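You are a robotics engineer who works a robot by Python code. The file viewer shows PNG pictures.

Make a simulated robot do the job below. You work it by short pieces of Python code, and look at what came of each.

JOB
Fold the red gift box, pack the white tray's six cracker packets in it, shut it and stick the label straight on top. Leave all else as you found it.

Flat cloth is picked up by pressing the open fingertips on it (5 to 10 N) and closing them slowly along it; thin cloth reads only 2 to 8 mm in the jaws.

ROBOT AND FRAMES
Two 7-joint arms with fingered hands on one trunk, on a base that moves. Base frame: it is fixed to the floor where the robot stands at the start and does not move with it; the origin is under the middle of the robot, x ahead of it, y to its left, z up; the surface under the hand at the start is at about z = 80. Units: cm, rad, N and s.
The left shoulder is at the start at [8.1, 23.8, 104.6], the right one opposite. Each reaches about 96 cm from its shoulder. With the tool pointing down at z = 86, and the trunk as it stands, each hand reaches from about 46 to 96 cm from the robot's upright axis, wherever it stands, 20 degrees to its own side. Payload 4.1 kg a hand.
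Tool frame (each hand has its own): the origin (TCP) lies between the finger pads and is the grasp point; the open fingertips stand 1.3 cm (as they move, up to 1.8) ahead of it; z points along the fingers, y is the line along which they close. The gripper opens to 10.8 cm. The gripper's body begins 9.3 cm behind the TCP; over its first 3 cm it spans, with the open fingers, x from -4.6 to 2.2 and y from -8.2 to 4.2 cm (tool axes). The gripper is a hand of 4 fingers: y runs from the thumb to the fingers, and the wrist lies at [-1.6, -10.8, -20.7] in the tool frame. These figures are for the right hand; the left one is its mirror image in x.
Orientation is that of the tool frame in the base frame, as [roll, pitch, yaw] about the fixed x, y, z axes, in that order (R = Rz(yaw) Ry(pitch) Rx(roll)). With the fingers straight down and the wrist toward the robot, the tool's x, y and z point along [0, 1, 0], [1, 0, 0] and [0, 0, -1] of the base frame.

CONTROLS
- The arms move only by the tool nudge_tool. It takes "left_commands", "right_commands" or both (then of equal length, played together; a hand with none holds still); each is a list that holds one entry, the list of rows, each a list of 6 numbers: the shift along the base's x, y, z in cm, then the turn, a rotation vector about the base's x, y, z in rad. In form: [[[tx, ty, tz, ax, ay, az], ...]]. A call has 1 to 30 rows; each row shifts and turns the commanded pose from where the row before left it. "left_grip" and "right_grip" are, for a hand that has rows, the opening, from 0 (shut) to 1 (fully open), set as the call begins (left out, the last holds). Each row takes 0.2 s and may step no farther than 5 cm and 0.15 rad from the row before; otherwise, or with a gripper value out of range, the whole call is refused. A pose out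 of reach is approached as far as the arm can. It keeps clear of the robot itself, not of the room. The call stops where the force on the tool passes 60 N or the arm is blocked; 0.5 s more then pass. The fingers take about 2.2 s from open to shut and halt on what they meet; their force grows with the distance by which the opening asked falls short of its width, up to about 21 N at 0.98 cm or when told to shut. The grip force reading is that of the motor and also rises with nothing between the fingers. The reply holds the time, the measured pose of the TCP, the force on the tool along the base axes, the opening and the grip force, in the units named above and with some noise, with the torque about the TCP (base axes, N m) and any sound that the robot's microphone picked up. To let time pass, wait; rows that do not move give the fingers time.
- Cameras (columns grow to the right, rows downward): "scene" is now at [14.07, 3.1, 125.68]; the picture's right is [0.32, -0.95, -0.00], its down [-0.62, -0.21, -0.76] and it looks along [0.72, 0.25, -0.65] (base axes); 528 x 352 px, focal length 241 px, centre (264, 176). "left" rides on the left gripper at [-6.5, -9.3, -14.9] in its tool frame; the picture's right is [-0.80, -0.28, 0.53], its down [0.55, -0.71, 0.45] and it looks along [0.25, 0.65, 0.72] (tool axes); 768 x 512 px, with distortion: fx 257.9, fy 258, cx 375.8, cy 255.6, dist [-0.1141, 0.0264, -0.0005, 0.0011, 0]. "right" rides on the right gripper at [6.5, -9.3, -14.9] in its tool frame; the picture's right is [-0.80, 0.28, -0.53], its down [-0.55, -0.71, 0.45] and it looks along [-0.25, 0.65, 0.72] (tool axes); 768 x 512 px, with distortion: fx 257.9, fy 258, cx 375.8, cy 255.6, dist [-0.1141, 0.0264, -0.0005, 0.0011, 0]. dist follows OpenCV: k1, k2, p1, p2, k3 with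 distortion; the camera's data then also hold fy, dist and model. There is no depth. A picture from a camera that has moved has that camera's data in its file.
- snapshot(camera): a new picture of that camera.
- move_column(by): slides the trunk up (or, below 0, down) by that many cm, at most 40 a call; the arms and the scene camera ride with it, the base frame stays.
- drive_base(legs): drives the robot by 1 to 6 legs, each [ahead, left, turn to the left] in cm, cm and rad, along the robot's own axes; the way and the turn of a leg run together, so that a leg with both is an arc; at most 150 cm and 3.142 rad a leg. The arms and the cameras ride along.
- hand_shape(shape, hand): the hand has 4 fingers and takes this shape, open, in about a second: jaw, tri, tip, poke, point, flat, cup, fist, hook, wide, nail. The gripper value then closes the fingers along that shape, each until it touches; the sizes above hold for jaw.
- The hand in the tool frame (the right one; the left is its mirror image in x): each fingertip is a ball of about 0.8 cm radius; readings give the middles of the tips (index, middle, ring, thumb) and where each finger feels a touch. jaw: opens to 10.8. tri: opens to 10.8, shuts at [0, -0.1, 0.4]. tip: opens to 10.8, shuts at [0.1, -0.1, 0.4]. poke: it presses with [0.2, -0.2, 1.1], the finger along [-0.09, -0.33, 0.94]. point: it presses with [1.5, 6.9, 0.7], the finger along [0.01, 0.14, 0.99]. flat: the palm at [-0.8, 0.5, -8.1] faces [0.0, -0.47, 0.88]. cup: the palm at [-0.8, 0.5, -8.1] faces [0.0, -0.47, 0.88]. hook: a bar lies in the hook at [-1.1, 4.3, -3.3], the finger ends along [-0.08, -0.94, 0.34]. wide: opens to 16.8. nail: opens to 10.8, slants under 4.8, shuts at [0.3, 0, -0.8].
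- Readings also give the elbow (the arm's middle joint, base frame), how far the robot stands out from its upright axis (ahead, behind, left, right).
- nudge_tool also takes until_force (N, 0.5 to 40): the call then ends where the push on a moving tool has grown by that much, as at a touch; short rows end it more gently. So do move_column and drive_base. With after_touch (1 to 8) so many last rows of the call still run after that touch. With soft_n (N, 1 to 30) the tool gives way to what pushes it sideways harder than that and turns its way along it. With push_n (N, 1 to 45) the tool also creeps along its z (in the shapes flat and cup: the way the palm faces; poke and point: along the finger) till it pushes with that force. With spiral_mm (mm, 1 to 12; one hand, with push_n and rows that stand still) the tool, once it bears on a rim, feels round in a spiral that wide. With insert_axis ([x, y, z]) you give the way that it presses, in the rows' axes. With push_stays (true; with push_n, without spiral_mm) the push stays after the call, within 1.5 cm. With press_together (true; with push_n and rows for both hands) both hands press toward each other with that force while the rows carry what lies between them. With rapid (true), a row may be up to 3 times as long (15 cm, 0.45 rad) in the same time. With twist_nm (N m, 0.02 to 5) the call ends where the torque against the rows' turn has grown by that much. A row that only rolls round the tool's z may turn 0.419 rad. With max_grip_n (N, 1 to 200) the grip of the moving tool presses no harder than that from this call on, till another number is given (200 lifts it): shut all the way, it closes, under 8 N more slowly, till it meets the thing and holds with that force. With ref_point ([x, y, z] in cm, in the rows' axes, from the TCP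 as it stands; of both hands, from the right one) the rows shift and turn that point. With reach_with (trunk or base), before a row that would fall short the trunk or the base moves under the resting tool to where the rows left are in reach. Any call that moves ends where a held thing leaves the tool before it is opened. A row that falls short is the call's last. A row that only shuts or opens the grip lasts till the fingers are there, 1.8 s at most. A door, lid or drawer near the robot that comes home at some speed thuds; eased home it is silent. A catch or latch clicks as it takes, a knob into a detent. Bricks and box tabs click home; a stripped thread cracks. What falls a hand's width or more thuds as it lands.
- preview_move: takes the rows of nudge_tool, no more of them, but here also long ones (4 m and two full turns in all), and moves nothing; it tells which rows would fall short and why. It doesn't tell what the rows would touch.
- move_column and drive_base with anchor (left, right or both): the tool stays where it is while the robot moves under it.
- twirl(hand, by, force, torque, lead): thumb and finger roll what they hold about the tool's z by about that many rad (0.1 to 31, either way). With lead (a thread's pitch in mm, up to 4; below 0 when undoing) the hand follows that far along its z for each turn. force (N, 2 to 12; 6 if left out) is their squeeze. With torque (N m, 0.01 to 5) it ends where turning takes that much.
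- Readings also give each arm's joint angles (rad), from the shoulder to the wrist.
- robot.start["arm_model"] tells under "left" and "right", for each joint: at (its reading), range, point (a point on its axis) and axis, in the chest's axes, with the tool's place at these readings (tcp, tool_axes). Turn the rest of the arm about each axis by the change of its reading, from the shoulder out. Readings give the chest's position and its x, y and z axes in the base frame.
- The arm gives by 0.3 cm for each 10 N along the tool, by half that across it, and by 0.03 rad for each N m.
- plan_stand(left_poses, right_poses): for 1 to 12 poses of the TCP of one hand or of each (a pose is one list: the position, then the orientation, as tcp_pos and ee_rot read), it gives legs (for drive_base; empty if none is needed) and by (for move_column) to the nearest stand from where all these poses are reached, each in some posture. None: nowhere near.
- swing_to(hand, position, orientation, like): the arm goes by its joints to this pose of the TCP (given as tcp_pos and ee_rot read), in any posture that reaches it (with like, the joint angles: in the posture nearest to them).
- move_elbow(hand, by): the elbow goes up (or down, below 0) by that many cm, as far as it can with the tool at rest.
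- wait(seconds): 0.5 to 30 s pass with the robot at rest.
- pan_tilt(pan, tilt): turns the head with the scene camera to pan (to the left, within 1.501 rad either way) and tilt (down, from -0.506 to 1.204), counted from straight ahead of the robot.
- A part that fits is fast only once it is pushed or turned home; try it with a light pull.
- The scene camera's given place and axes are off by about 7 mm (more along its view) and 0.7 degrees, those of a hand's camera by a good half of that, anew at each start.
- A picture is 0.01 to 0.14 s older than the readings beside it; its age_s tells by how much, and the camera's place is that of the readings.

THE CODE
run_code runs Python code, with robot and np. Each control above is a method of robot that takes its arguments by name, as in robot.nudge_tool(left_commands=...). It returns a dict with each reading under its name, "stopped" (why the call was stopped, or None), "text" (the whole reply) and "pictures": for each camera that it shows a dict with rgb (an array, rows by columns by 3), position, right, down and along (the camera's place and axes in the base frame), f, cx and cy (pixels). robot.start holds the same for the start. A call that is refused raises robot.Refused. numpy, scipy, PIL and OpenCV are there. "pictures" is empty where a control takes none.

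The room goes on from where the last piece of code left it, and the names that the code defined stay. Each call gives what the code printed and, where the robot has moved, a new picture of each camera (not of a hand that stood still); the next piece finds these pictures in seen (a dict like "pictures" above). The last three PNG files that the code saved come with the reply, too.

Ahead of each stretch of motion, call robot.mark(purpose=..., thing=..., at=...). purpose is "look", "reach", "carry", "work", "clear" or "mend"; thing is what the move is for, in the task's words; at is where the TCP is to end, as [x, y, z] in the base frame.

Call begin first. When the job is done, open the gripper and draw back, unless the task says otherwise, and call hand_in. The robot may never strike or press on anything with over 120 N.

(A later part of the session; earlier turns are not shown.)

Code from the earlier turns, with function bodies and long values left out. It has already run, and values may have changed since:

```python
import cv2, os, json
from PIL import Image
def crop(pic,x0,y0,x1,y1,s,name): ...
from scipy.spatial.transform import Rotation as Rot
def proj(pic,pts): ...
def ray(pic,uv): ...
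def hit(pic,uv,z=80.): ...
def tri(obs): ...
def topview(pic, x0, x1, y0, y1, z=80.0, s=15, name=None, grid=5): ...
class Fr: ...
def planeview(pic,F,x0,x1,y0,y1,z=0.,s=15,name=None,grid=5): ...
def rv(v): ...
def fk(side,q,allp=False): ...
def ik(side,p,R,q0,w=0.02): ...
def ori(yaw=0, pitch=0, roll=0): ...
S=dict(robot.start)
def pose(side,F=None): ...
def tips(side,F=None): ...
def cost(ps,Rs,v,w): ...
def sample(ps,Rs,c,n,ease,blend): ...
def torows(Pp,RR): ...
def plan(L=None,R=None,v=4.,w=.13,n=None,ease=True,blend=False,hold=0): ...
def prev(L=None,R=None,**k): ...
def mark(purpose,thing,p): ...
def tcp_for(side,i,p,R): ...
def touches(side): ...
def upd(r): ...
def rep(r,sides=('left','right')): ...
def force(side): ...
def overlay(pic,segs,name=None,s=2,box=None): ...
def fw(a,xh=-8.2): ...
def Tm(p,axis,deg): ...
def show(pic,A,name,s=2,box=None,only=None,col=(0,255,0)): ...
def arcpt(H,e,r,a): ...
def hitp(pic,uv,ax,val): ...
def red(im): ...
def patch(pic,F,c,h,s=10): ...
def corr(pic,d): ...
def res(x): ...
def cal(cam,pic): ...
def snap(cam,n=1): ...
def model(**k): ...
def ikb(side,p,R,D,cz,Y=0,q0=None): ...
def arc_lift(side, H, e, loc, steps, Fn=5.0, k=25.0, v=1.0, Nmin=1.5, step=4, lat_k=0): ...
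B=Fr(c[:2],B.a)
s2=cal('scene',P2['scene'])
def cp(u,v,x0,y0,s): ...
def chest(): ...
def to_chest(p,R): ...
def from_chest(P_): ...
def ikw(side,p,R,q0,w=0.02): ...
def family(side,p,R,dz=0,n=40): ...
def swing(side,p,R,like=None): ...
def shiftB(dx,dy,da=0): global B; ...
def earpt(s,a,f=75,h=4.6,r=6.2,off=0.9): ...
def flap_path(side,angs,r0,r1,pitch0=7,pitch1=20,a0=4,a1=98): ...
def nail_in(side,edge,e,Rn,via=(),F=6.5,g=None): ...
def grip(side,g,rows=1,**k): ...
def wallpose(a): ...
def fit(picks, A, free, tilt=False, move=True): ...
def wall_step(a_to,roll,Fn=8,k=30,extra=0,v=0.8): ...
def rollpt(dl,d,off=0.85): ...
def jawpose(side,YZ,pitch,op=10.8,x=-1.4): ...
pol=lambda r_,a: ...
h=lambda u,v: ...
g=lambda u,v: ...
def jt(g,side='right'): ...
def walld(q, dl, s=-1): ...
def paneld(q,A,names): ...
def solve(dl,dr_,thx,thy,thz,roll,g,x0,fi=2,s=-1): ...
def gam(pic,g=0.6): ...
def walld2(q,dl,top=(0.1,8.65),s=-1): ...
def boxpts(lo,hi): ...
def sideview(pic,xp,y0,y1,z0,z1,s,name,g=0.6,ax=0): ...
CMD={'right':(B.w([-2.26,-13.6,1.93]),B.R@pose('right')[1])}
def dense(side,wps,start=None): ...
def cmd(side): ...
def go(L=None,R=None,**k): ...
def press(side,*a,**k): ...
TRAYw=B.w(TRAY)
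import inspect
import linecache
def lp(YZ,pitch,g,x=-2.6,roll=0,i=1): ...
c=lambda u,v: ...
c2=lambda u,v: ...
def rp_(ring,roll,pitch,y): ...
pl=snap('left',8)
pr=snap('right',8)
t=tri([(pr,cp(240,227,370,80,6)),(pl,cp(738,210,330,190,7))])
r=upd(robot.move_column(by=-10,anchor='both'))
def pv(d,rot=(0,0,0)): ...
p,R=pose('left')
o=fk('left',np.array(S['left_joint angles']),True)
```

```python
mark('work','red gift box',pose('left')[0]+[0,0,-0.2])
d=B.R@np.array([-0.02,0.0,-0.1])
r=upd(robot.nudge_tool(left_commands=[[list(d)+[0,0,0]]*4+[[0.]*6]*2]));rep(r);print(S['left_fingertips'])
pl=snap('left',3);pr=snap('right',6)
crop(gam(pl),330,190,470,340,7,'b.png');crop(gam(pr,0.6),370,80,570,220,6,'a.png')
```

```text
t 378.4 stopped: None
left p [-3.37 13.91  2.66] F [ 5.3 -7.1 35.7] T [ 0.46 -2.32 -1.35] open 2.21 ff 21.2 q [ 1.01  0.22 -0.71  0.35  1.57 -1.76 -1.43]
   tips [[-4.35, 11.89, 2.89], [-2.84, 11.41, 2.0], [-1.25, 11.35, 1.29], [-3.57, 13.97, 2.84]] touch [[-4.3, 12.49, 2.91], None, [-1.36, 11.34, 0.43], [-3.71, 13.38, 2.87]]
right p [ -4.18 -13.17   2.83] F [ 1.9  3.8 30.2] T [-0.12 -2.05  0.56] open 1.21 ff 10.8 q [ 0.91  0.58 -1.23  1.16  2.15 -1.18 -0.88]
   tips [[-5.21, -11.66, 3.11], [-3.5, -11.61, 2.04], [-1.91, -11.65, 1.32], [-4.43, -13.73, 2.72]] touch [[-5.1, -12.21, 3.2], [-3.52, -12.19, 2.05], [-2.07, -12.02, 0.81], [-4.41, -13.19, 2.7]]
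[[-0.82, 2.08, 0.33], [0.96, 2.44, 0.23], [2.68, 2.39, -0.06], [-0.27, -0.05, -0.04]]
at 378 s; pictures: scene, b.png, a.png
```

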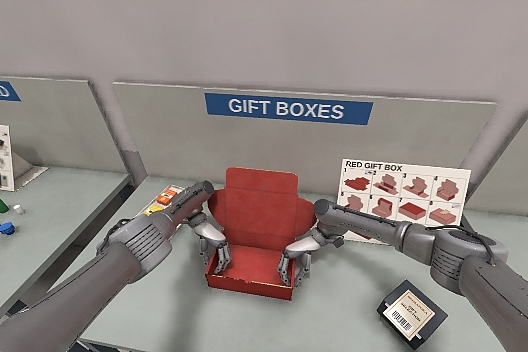

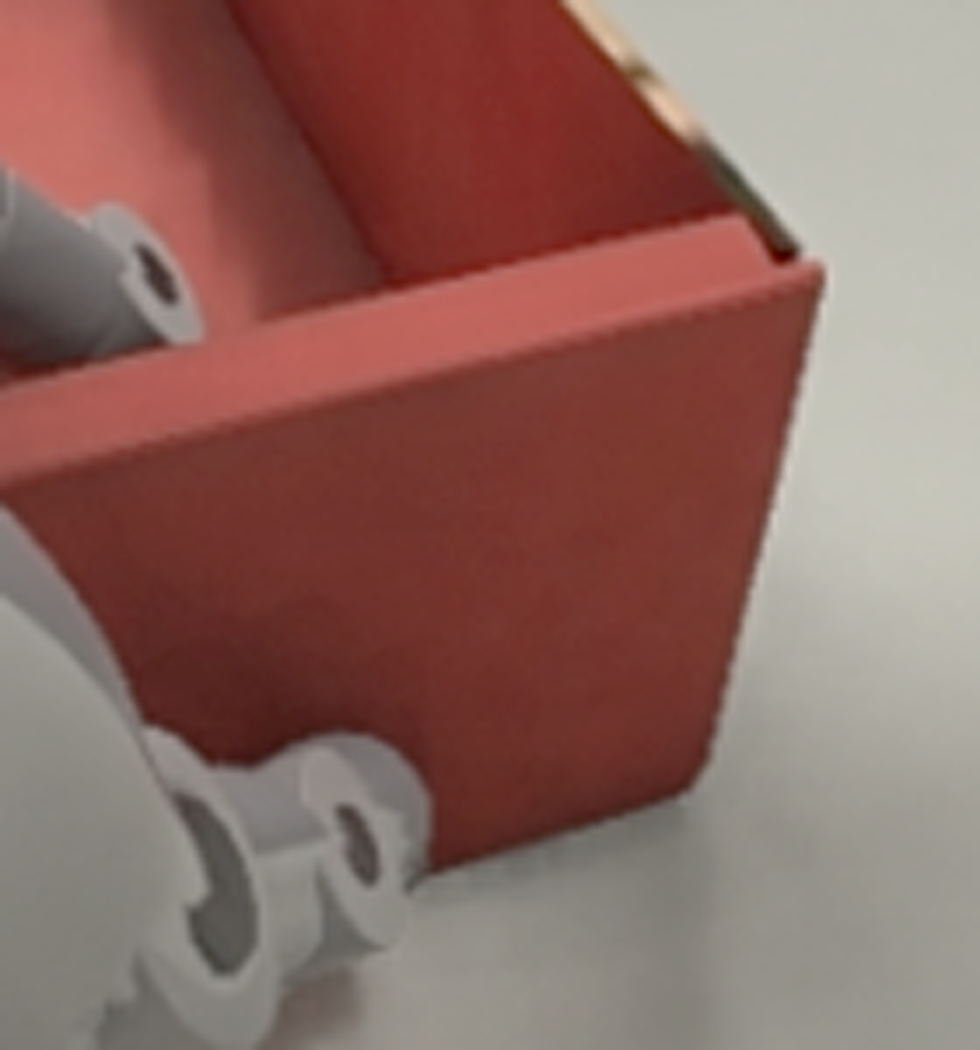

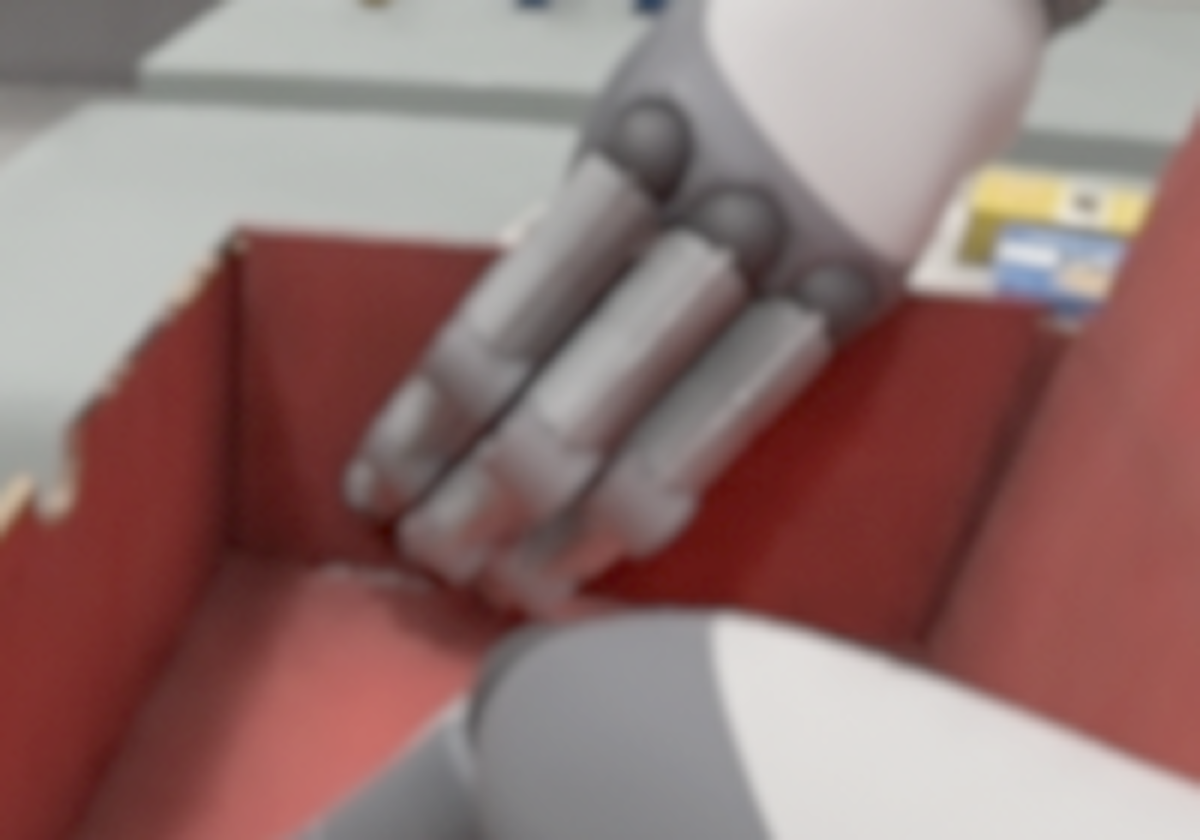

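```python
pl=snap('left',10);pr=snap('right',12)
a=cv2.resize(gam(pl,0.6)[205:255,400:460],None,fx=12,fy=12,interpolation=cv2.INTER_CUBIC)
b=cv2.resize(gam(pr,0.6)[215:265,295:355][:,::-1],None,fx=12,fy=12,interpolation=cv2.INTER_CUBIC)
Image.fromarray(np.hstack([a,b])).save('a.png')
crop(gam(pl,0.45),290,150,370,190,14,'b.png')
```

```text
at 378 s; pictures: a.png, b.png
```

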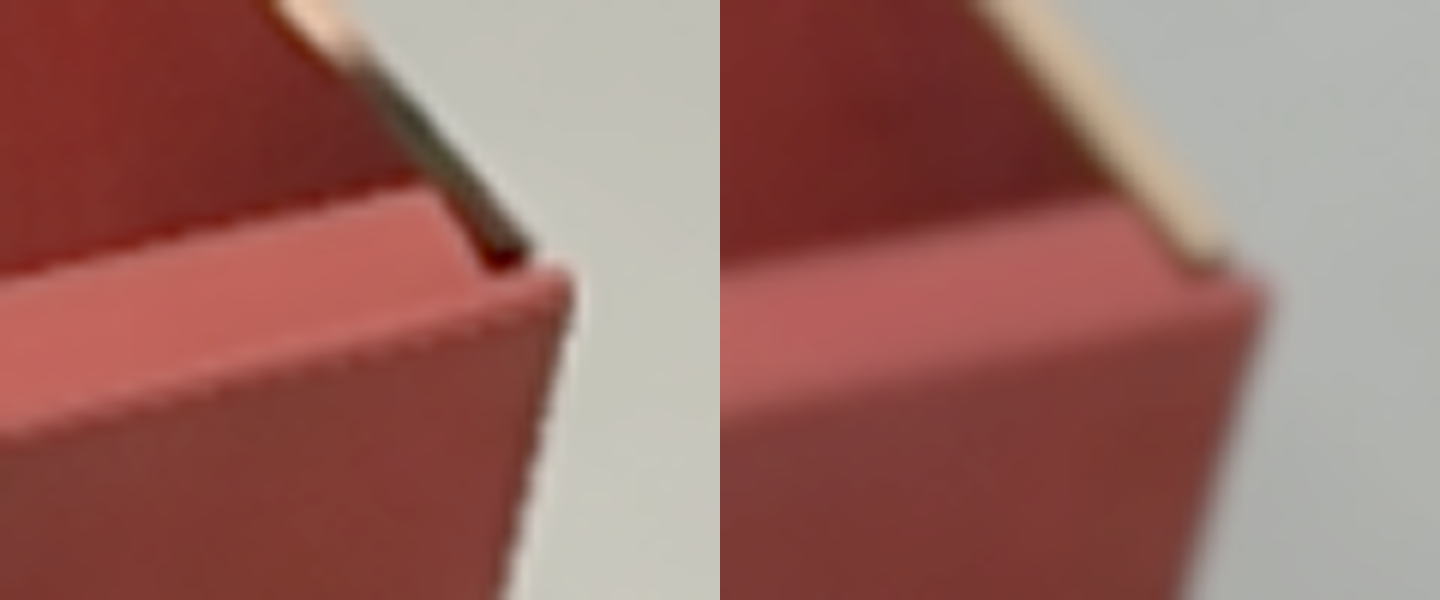

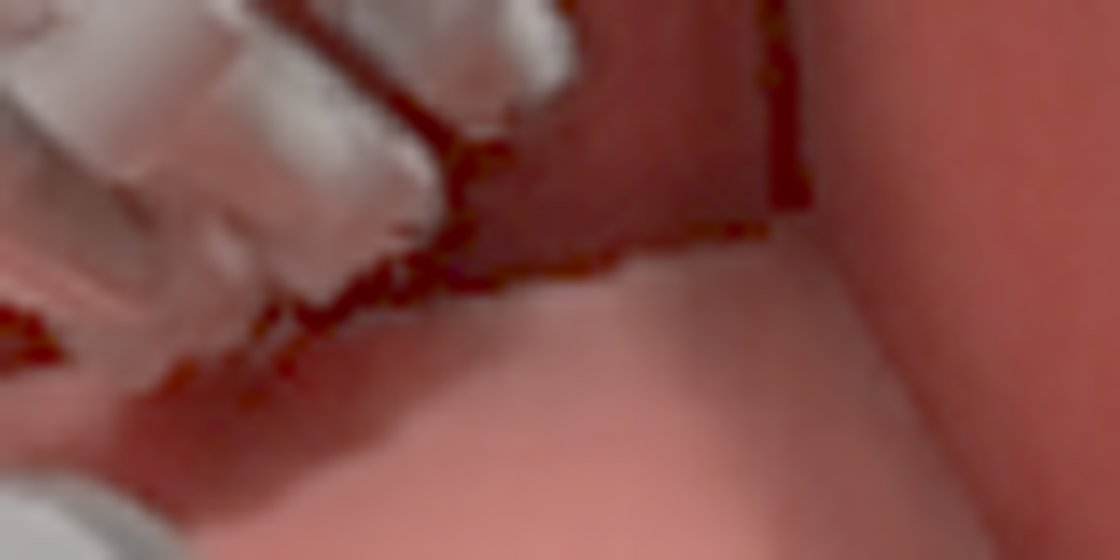

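```python
mark('work','red gift box',pose('left')[0]+[0,0,-0.2])
r=upd(robot.move_column(by=-0.45));rep(r);print(S['left_fingertips'],S['chest position'])
pl=snap('left',3);pr=snap('right',6)
crop(gam(pl),330,190,470,340,7,'b.png');crop(gam(pr,0.6),370,80,570,220,6,'a.png')
```

```text
t 379.3 stopped: None
left p [-3.28 13.8   2.57] F [ 4.8 -6.3 45.4] T [ 0.42 -2.42 -1.49] open 2.23 ff 21.2 q [ 1.02  0.22 -0.73  0.33  1.59 -1.76 -1.44]
   tips [[-4.27, 11.78, 2.81], [-2.76, 11.31, 1.92], [-1.18, 11.22, 1.18], [-3.48, 13.87, 2.75]] touch [[-4.25, 12.33, 2.84], None, [-1.27, 11.4, 0.23], [-3.53, 13.29, 2.79]]
right p [ -4.18 -13.21   2.63] F [ 1.8  3.1 40.1] T [-0.08 -2.16  0.58] open 1.21 ff 10.7 q [ 0.91  0.59 -1.23  1.16  2.15 -1.18 -0.87]
   tips [[-5.09, -11.74, 2.97], [-3.5, -11.65, 1.85], [-1.95, -11.79, 1.08], [-4.43, -13.77, 2.52]] touch [[-5.15, -12.3, 2.99], [-3.56, -12.32, 1.89], [-2.1, -11.93, 0.28], [-4.38, -13.21, 2.58]]
  > heard: click, click
[[-0.82, 2.08, 0.33], [0.96, 2.44, 0.23], [2.69, 2.41, -0.02], [-0.27, -0.05, -0.04]] [22.34, 1.67, 133.12]
at 379 s; pictures: scene, b.png, a.png
```

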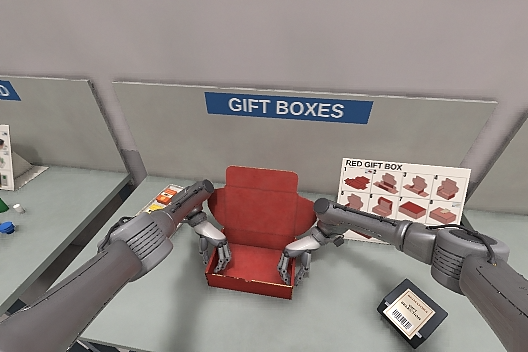

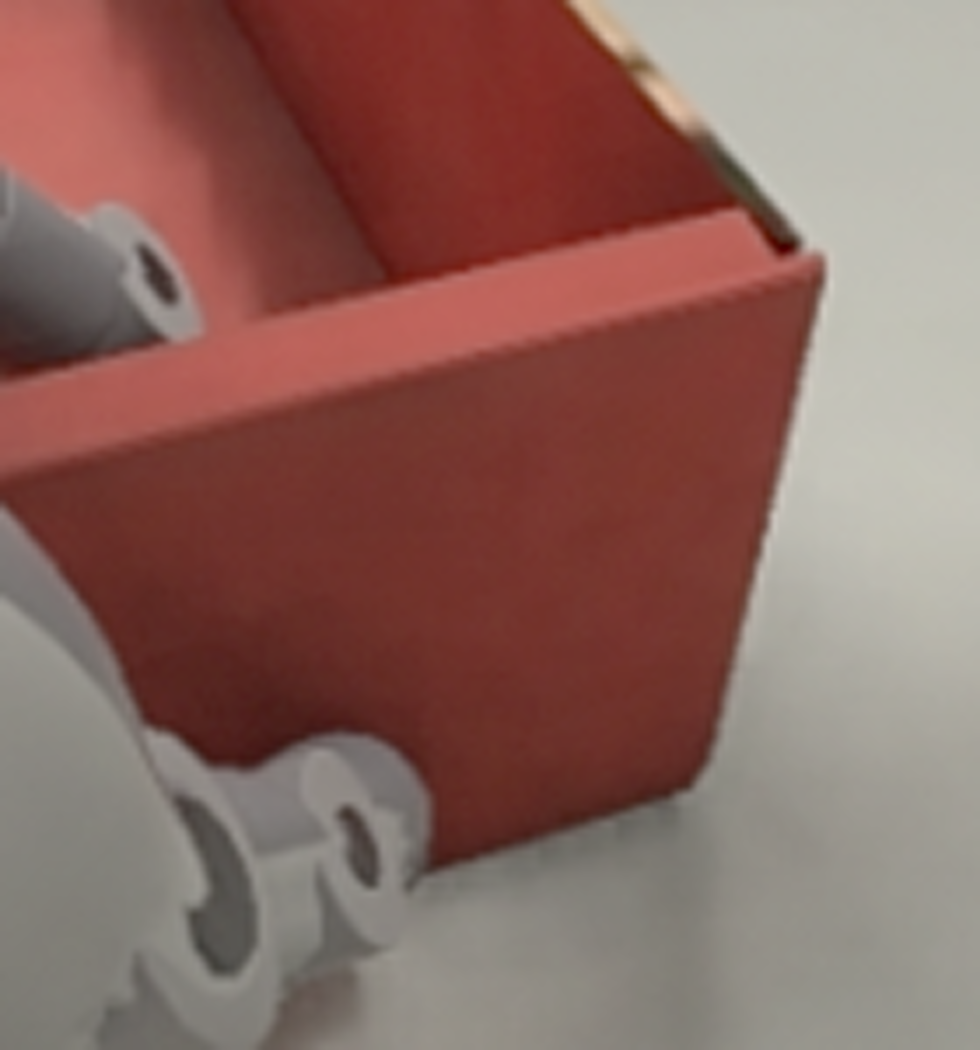

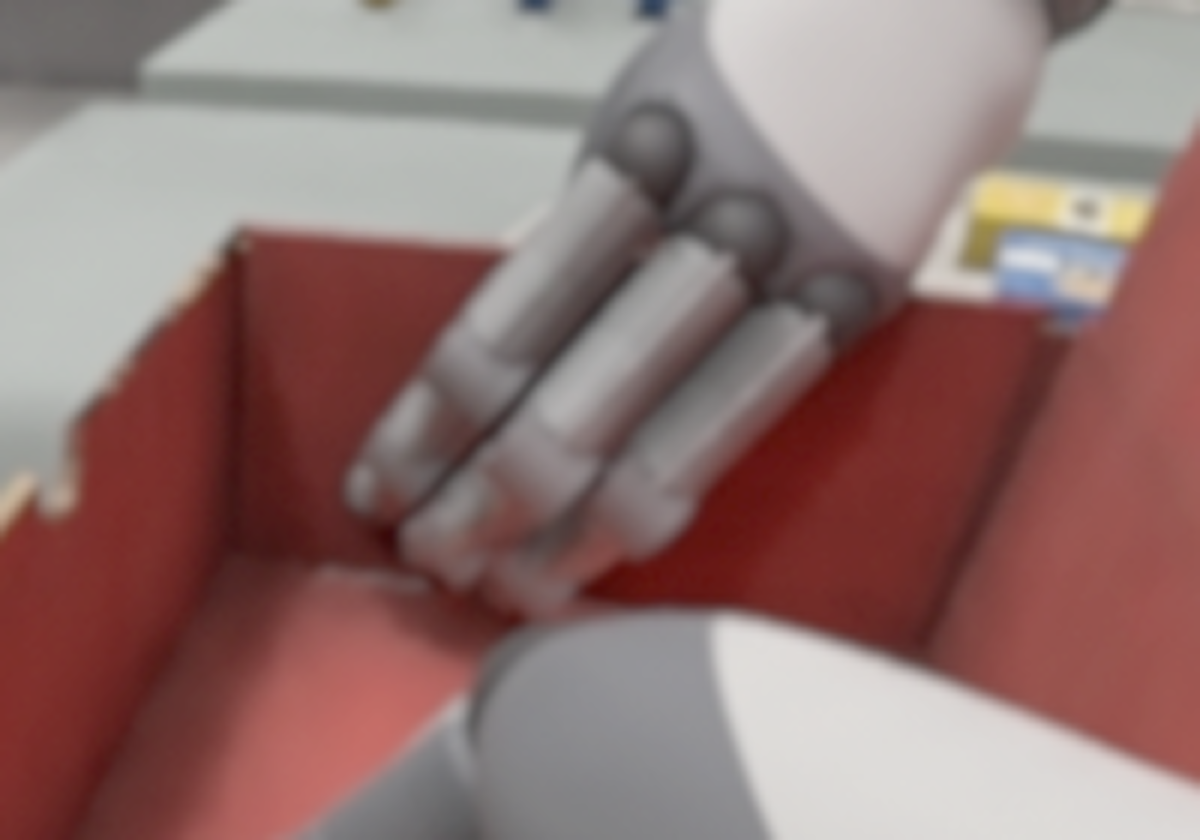

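```python
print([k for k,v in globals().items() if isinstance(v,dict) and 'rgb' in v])
p0=cal('scene',robot.start['pictures']['scene'])
print(np.round(B.b(p0['position']),1))
planeview(p0,B,-8,42,22,60,2.7,22,'a.png',grid=5)
print(np.round(B.b(TRAYw),1))
```

```text
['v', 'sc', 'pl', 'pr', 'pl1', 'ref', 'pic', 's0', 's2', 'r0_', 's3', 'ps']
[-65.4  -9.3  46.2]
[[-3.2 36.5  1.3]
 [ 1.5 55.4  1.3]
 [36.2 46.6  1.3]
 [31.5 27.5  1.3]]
at 379 s; pictures: a.png
```

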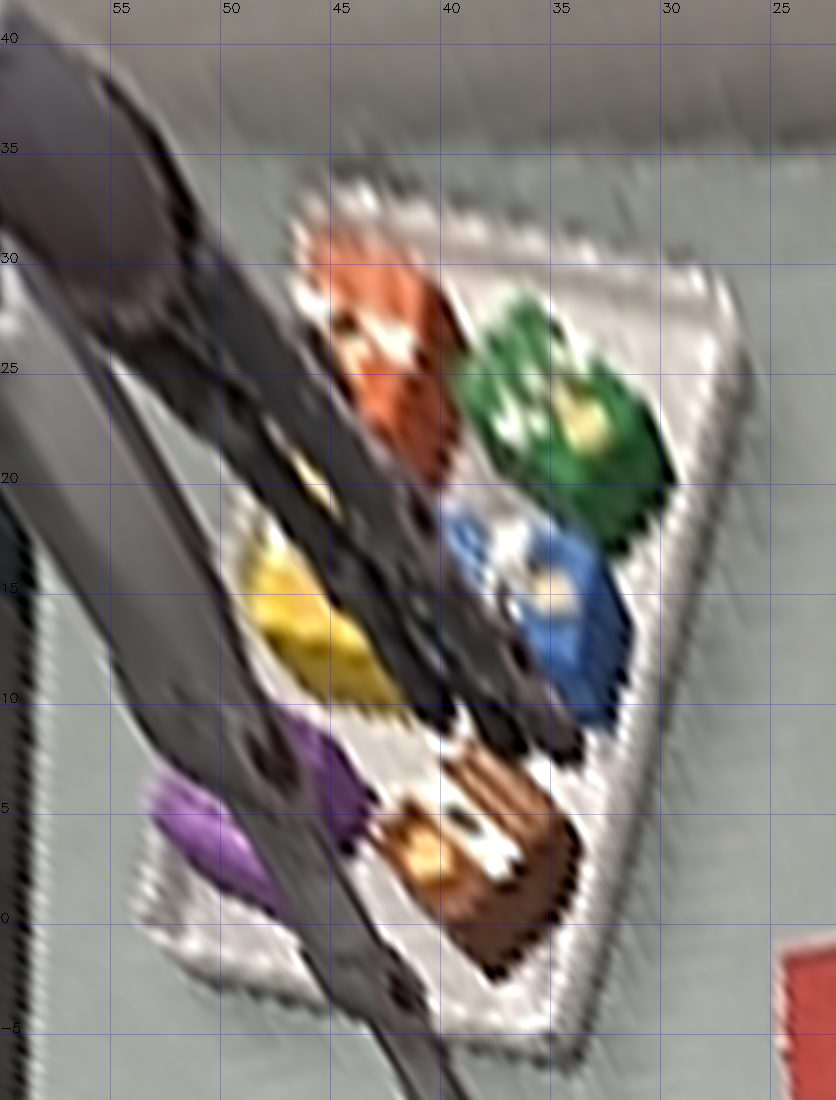

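```python
ims=[]
for k in ['sc','s0','s2','s3','ref','pic','pl1']:
    p_=globals()[k];print(k,p_['rgb'].shape,np.round(B.b(p_['position']),1))
    ims.append(planeview(p_,B,-8,42,22,60,2.7,9,None,grid=5))
Image.fromarray(np.vstack([np.hstack(ims[:4]),np.hstack(ims[4:]+[ims[0]*0])])).save('a.png')
```

```text
sc (352, 528, 3) [-42.7  -9.6  60.5]
s0 (352, 528, 3) [-65.4  -9.3  46.2]
s2 (352, 528, 3) [-50.6  -6.6  46.4]
s3 (352, 528, 3) [-42.7  -9.4  46.6]
ref (512, 768, 3) [-30.9  17.2  32. ]
pic (352, 528, 3) [-50.6  -6.4  45.8]
pl1 (512, 768, 3) [-9.1 12.2 15.8]
at 379 s; pictures: a.png
```

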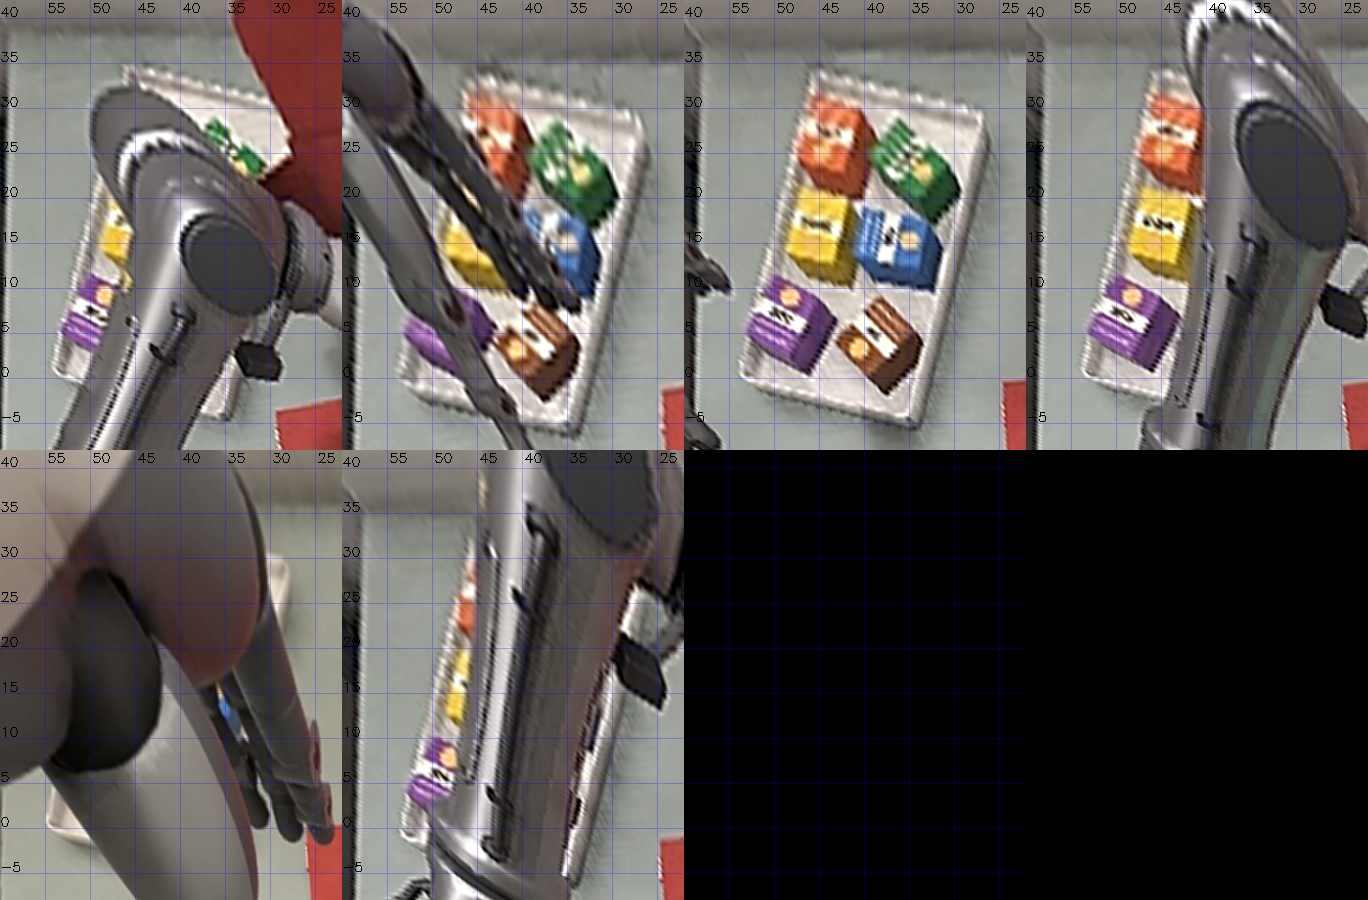

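```python
planeview(s2,B,-6,36,25,57,2.7,28,'a.png',grid=2)
```

```text
at 379 s; pictures: a.png
```

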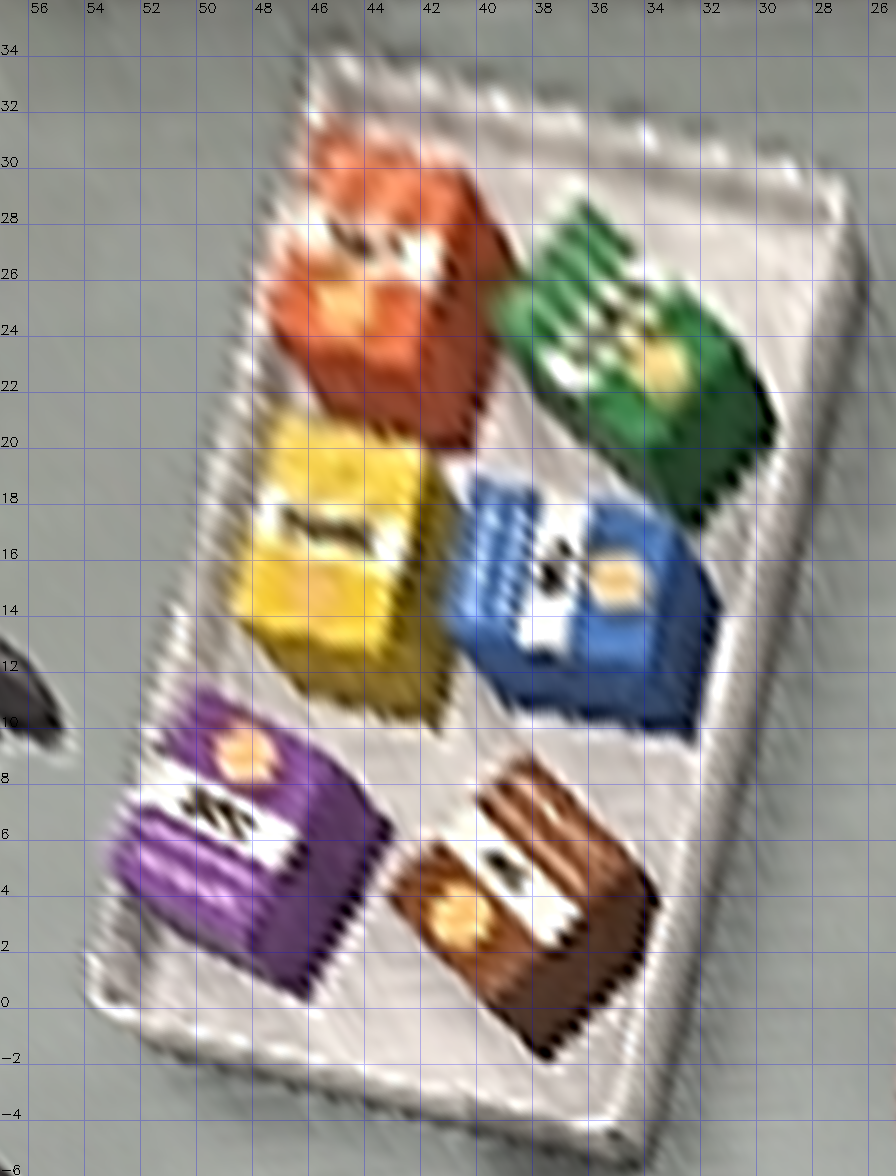

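```python
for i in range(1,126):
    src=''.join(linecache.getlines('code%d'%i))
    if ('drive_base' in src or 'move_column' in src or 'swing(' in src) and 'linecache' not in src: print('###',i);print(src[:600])
print(robot.start['text'][:1500])
print('axis',B.b([22.68,1.59,80]),np.degrees(0.289-B.a) if B.a<1 else B.a)
ps=snap('scene',3)
print([np.round(hitp(ps,uv,2,0),1) for uv in ((22,327),(150,351),(147,175),(330,190))])
Image.fromarray(cv2.resize(gam(pl,0.5),None,fx=1.6,fy=1.6,interpolation=cv2.INTER_CUBIC)).save('l.png')
```

```text
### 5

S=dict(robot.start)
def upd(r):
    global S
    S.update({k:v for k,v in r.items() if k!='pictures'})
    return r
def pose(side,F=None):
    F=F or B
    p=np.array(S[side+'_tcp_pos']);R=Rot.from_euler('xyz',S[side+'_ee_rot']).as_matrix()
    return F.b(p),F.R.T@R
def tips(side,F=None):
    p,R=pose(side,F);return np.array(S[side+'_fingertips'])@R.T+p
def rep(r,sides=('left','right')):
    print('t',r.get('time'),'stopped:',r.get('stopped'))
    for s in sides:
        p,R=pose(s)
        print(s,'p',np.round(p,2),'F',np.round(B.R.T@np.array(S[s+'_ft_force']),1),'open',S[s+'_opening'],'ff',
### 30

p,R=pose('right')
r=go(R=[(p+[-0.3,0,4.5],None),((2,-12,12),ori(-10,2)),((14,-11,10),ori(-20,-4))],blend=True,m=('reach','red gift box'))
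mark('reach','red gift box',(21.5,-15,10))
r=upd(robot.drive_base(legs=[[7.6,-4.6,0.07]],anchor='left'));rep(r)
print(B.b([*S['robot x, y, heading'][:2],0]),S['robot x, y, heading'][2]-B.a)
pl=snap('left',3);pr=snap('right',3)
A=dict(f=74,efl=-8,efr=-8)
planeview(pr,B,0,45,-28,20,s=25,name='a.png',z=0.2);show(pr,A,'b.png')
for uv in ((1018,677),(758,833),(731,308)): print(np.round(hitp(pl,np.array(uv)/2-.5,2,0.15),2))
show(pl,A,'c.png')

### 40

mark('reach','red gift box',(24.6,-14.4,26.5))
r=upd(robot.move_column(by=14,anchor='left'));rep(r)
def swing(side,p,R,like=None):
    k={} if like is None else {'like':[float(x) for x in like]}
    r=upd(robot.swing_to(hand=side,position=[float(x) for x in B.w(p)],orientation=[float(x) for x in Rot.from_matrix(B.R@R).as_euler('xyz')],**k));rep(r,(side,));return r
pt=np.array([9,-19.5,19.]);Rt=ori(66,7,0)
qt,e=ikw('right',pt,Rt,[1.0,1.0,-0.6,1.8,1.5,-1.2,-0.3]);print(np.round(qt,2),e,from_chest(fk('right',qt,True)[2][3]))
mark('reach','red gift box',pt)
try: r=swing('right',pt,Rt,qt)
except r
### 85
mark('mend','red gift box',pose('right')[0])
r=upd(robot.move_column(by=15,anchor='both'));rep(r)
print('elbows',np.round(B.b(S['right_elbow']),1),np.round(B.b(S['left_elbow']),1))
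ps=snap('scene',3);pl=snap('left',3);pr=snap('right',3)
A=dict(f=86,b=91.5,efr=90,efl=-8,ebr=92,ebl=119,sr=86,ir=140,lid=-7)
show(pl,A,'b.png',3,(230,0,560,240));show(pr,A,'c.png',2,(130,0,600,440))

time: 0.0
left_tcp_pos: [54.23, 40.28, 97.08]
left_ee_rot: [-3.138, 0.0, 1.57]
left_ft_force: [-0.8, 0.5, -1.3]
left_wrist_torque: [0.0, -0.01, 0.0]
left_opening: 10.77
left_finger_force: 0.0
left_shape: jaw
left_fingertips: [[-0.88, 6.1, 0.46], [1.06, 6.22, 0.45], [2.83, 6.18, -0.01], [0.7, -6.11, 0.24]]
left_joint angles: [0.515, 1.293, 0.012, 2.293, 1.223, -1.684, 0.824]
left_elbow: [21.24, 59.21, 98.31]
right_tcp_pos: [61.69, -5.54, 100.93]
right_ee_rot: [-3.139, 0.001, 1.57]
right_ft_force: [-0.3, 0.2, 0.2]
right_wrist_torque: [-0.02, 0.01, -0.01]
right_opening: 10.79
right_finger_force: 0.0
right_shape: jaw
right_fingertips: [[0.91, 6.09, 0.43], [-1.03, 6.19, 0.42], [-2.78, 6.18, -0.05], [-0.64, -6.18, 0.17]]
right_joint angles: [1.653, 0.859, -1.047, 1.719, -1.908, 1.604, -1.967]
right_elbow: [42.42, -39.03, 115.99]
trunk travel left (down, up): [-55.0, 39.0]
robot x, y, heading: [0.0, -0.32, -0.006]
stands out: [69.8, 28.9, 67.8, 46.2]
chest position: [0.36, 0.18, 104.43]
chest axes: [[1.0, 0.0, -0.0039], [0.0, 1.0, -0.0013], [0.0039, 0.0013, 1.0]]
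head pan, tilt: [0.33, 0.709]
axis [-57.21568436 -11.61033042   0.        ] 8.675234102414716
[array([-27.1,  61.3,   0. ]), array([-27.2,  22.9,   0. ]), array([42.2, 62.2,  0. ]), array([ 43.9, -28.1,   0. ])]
at 379 s; pictures: l.png
```

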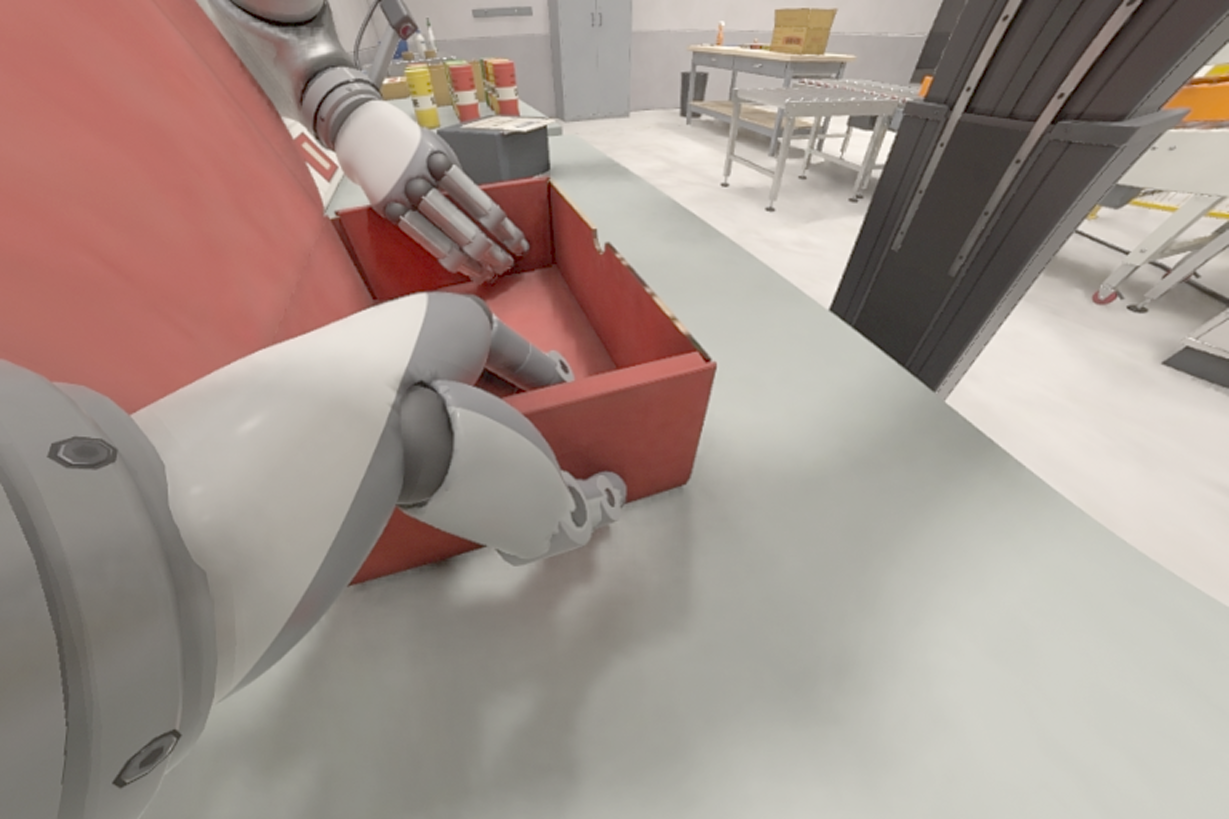

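```python
P0=robot.start['pictures']
Image.fromarray(cv2.resize(gam(P0['scene'],0.6),None,fx=2.3,fy=2.3,interpolation=cv2.INTER_CUBIC)).save('a.png')
Image.fromarray(np.hstack([gam(P0['left'],0.6),gam(P0['right'],0.6)])).save('b.png')
crop(gam(pr,0.6),0,0,520,330,2.5,'c.png')
```

```text
at 379 s; pictures: a.png, b.png, c.png
```

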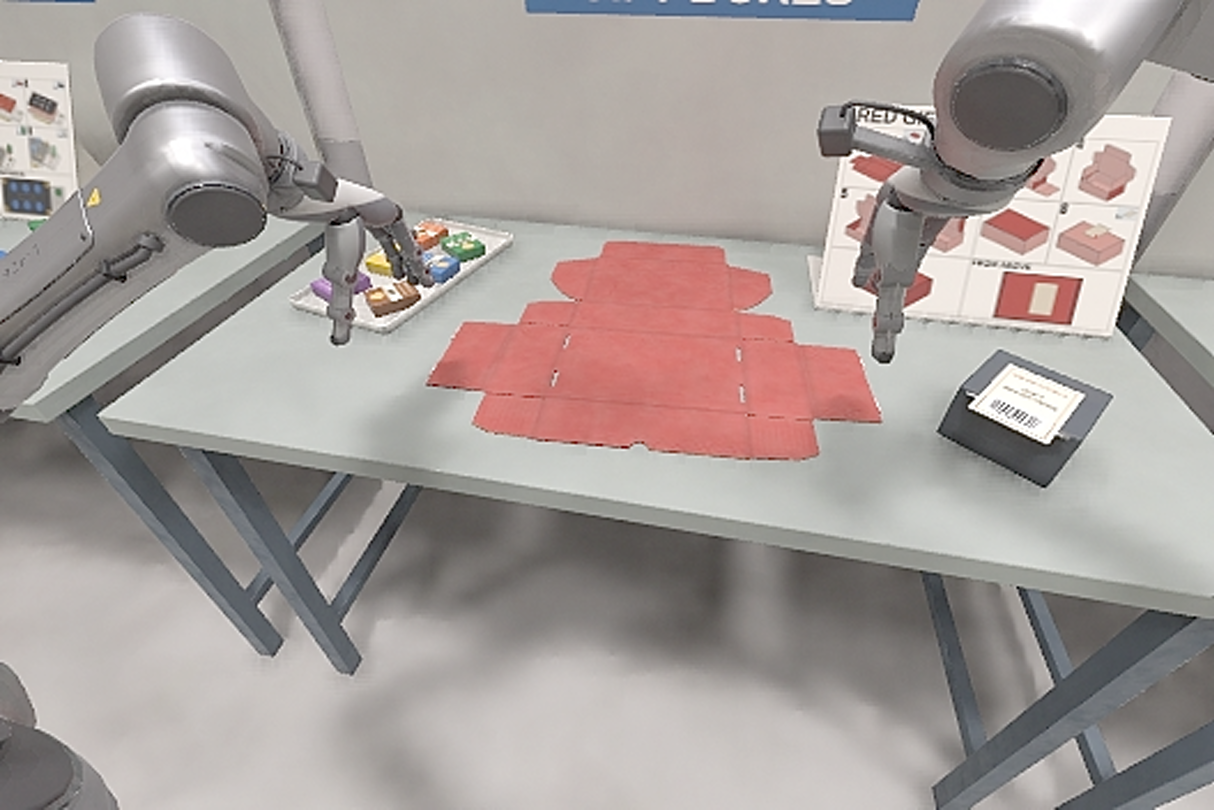

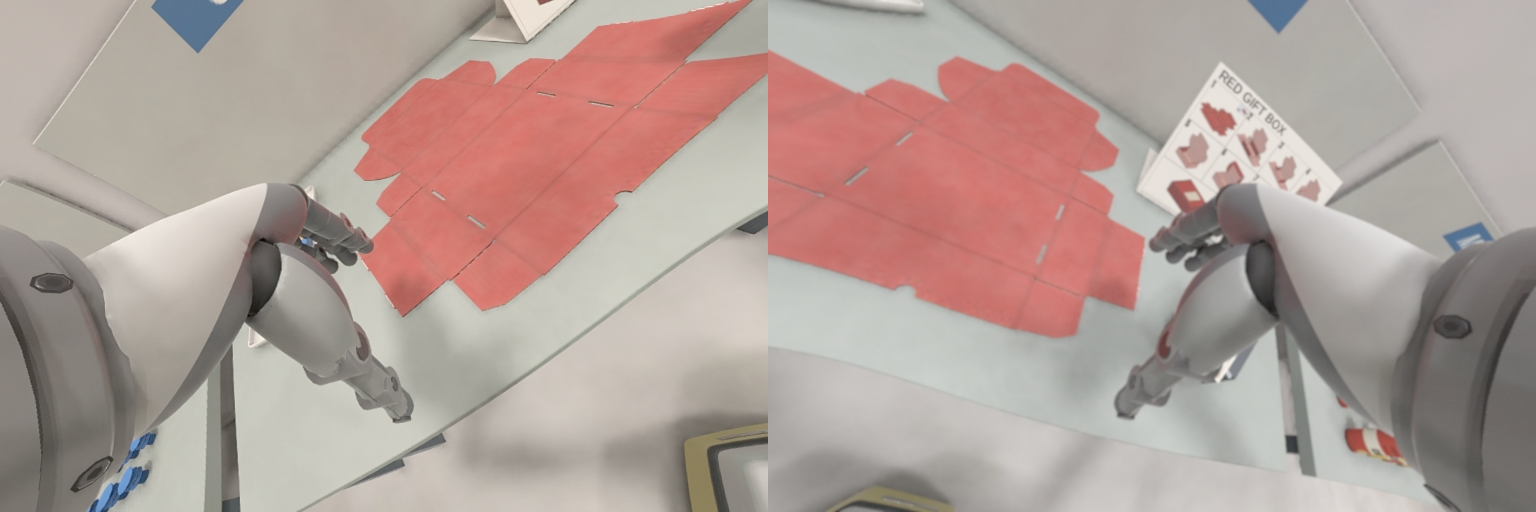

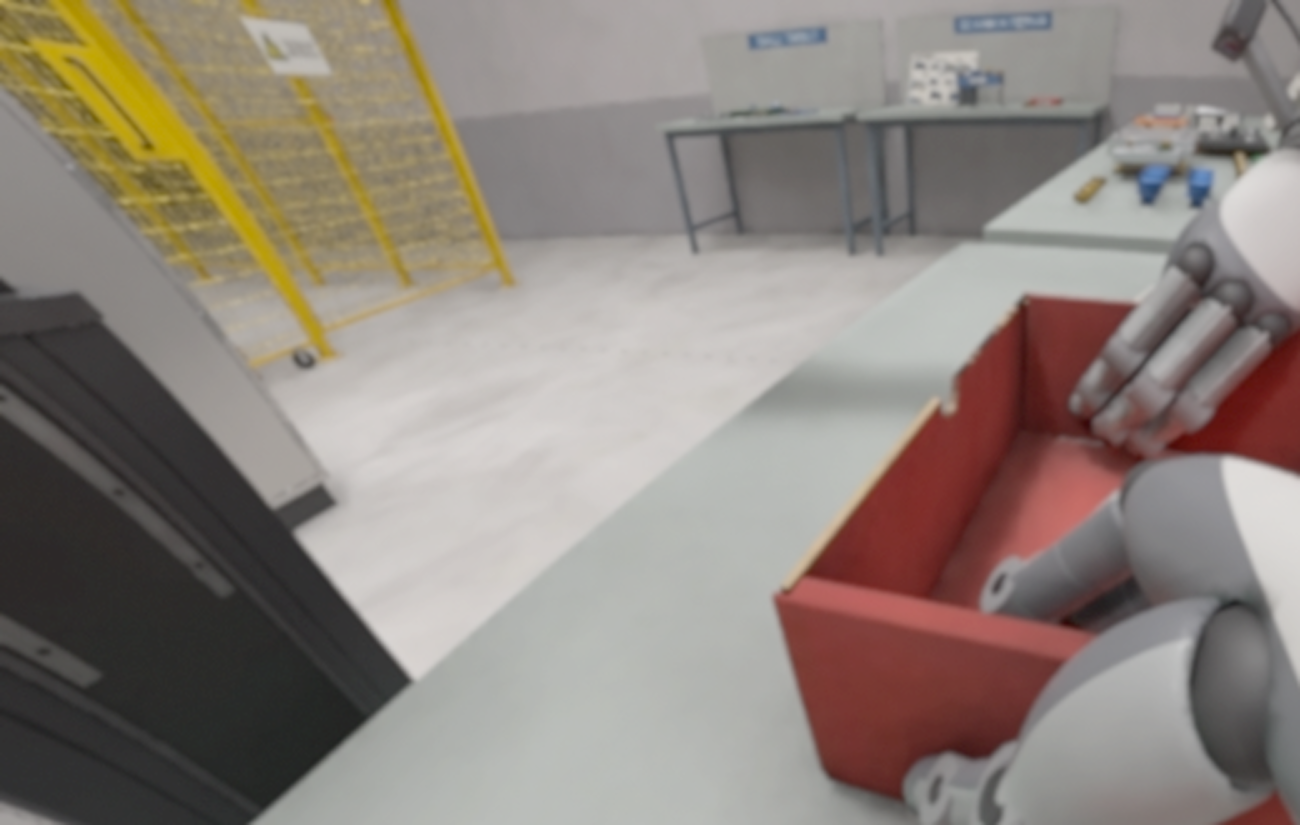

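```python
ax=np.array([22.68,1.59]);hd=0.289;fw=np.array([np.cos(hd),np.sin(hd)]);lf=np.array([-np.sin(hd),np.cos(hd)])
def line(pic,uv):
    a=B.w(hitp(pic,uv,0,-40));o=np.array(pic['position']);d=(a-o)
    f=lambda q:np.array([(q[:2]-ax)@fw,(q[:2]-ax)@lf])
    o2=f(o);d2=f(a)-o2
    return [np.round(o2+d2*(yy-o2[1])/d2[1],1).tolist() for yy in (-12,-8,0,8,12)],round(a[2],1)
for uv in ((833,307),(880,160),(935,388),(1030,270)): print('L',line(pl,np.array(uv)/1.6))
for uv in ((410,682),(250,470),(100,315)): print('R',line(pr,np.array(uv)/2.5))
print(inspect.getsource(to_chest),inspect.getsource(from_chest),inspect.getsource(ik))
print([np.round(hitp(p0,np.array(uv)/2.3,2,-80),1) for uv in ((350,672),(955,808))])
```

```text
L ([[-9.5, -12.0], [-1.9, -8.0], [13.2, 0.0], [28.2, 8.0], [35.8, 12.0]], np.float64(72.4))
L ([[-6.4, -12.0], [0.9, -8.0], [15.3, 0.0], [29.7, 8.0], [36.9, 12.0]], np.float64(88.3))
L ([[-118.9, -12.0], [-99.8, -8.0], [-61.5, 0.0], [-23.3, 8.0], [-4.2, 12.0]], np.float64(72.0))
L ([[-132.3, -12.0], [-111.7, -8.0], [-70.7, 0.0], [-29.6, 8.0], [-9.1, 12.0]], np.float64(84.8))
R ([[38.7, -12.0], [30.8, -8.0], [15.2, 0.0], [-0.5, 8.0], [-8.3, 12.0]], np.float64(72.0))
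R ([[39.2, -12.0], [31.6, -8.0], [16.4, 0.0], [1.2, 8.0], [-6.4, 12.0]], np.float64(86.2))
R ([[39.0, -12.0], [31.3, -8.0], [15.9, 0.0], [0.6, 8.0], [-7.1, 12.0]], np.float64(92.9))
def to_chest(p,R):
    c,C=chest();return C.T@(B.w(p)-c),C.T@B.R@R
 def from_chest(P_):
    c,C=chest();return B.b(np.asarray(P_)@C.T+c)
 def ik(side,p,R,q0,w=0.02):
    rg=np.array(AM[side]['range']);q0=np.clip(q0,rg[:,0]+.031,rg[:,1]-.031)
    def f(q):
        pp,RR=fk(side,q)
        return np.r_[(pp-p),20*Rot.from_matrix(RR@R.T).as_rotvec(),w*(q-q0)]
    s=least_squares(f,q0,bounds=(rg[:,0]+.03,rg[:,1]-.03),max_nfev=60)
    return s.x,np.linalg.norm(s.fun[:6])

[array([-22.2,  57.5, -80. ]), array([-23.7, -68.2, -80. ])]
at 379 s; pictures: none, as the robot has not moved
```

```python
from contextlib import contextmanager
@contextmanager
def stand(x,y,hd,z=None):
    old=(S['chest position'],S['chest axes']);w=B.w([x,y,0]);a=np.radians(hd)+B.a
    S['chest position']=[w[0],w[1],old[0][2] if z is None else z];S['chest axes']=[[np.cos(a),np.sin(a),0],[-np.sin(a),np.cos(a),0],[0,0,1]]
    try: yield
    finally: S['chest position'],S['chest axes']=old
PKT={'brown':(5.5,39.2,-47),'purple':(7.8,49.6,-25),'yellow':(17.9,45.8,-11),'green':(25.4,35.6,-43),'blue':(16.6,37.6,-8.5),'orange':(28.4,44.4,-12)}
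with stand(-47,3,-1):
    q=np.array([0.9,0.9,-0.6,1.4,1.7,-1.3,0])
    for n,(x_,y_,a) in list(PKT.items())+[('p1',(0.4,-5.8,0)),('p2',(0.4,5.8,0)),('p3',(0.4,-5.8,-90)),('p4',(0.4,5.6,-90))]:
        for z in (1.4,13):
            q,e=ikw('left',(x_,y_,z),ori(a,0,0),q);print(n,z,np.round(q,2),round(e,2),np.round(from_chest(fk('left',q,True)[2][3])))
pL,RL=pose('left');pR,RR=pose('right');CMD.clear()
Lw=[(pL+[0,0,2.0],rv([0,np.radians(-4),0])@RL),(pL+[-0.6,-0.2,7.5],rv([0,np.radians(14),0])@ori(-90,3,0)),(np.array([-7,16,15.]),ori(-78,4,2)),(np.array([-20,27,17.]),ori(-45,3,0))]
Rw=[(pR+[0,0,2.0],rv([0,np.radians(-4),0])@RR),(pR+[-0.3,0,7.5],rv([0,np.radians(14),0])@ori(90,3,0)),(np.array([-6,-17,14.5]),ori(88,4,-3)),(np.array([-9,-36,16.]),ori(92,5,-12))]
prev(Lw,Rw,blend=True)
```

```text
brown 1.4 [ 0.22  1.1  -0.75  1.81  1.16 -0.62 -0.28] 0.0 [-30.  59.  35.]
brown 13 [ 0.25  1.3  -0.64  2.04  1.24 -0.72 -0.14] 0.0 [-31.  62.  42.]
purple 1.4 [ 0.14  1.11 -0.61  1.67  1.05 -0.56 -0.01] 0.0 [-33.  60.  35.]
purple 13 [ 0.13  1.32 -0.51  1.9   1.13 -0.67  0.13] 0.0 [-34.  63.  43.]
yellow 1.4 [ 0.37  0.93 -0.72  1.47  0.75 -0.66  0.4 ] 0.0 [-25.  55.  32.]
yellow 13 [ 0.41  1.11 -0.65  1.72  0.85 -0.84  0.48] 0.0 [-25.  59.  38.]
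green 1.4 [ 0.68  0.73 -0.78  1.12  1.36 -0.77 -0.55] 0.0 [-14.  47.  33.]
green 13 [ 0.72  0.9  -0.74  1.41  1.32 -0.91 -0.32] 0.0 [-15.  52.  38.]
blue 1.4 [ 0.34  0.83 -0.73  1.6   0.48 -0.8   0.66] 0.0 [-25.  53.  29.]
blue 13 [ 0.4   0.99 -0.66  1.86  0.62 -1.01  0.71] 0.0 [-24.  56.  34.]
orange 1.4 [ 0.66  0.73 -0.75  1.01  0.98 -0.65  0.08] 0.0 [-15.  47.  32.]
orange 13 [ 0.67  0.9  -0.69  1.32  0.97 -0.86  0.24] 0.0 [-16.  52.  37.]
p1 1.4 [ 0.71  0.24 -1.53  1.71  0.05 -1.55  1.74] 0.0 [-14.  29.  25.]
p1 13 [ 0.76  0.24 -1.37  1.97  0.14 -1.82  1.62] 0.0 [-12.  29.  26.]
p2 1.4 [ 0.59  0.52 -1.47  1.92 -0.03 -1.47  1.66] 0.0 [-17.  40.  25.]
p2 13 [ 0.61  0.51 -1.28  2.19  0.08 -1.76  1.5 ] 0.0 [-16.  40.  26.]
p3 1.4 [ 0.86  0.46 -1.45  1.73  0.96 -0.72 -0.09] 0.0 [-9. 36. 31.]
p3 13 [ 0.99  0.56 -1.36  1.97  1.03 -0.87  0.05] 0.0 [-6. 38. 37.]
p4 1.4 [ 0.82  0.72 -1.46  1.88  1.06 -0.64 -0.24] 0.0 [-11.  46.  34.]
p4 13 [ 0.95  0.84 -1.38  2.12  1.14 -0.77 -0.1 ] 0.0 [-9. 48. 41.]
12 rows: every row is in reach
left fingertips at the last pose, as now bent (base frame): [[53.6, 43.2, 95.8], [54.9, 44.5, 95.8], [55.9, 45.9, 95.9], [52.2, 44.8, 95.9]]
right fingertips at the last pose, as now bent (base frame): [[72.3, -15.0, 94.3], [74.1, -14.7, 94.5], [75.9, -14.6, 95.1], [73.3, -17.0, 94.3]]
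at 379 s; pictures: scene
```

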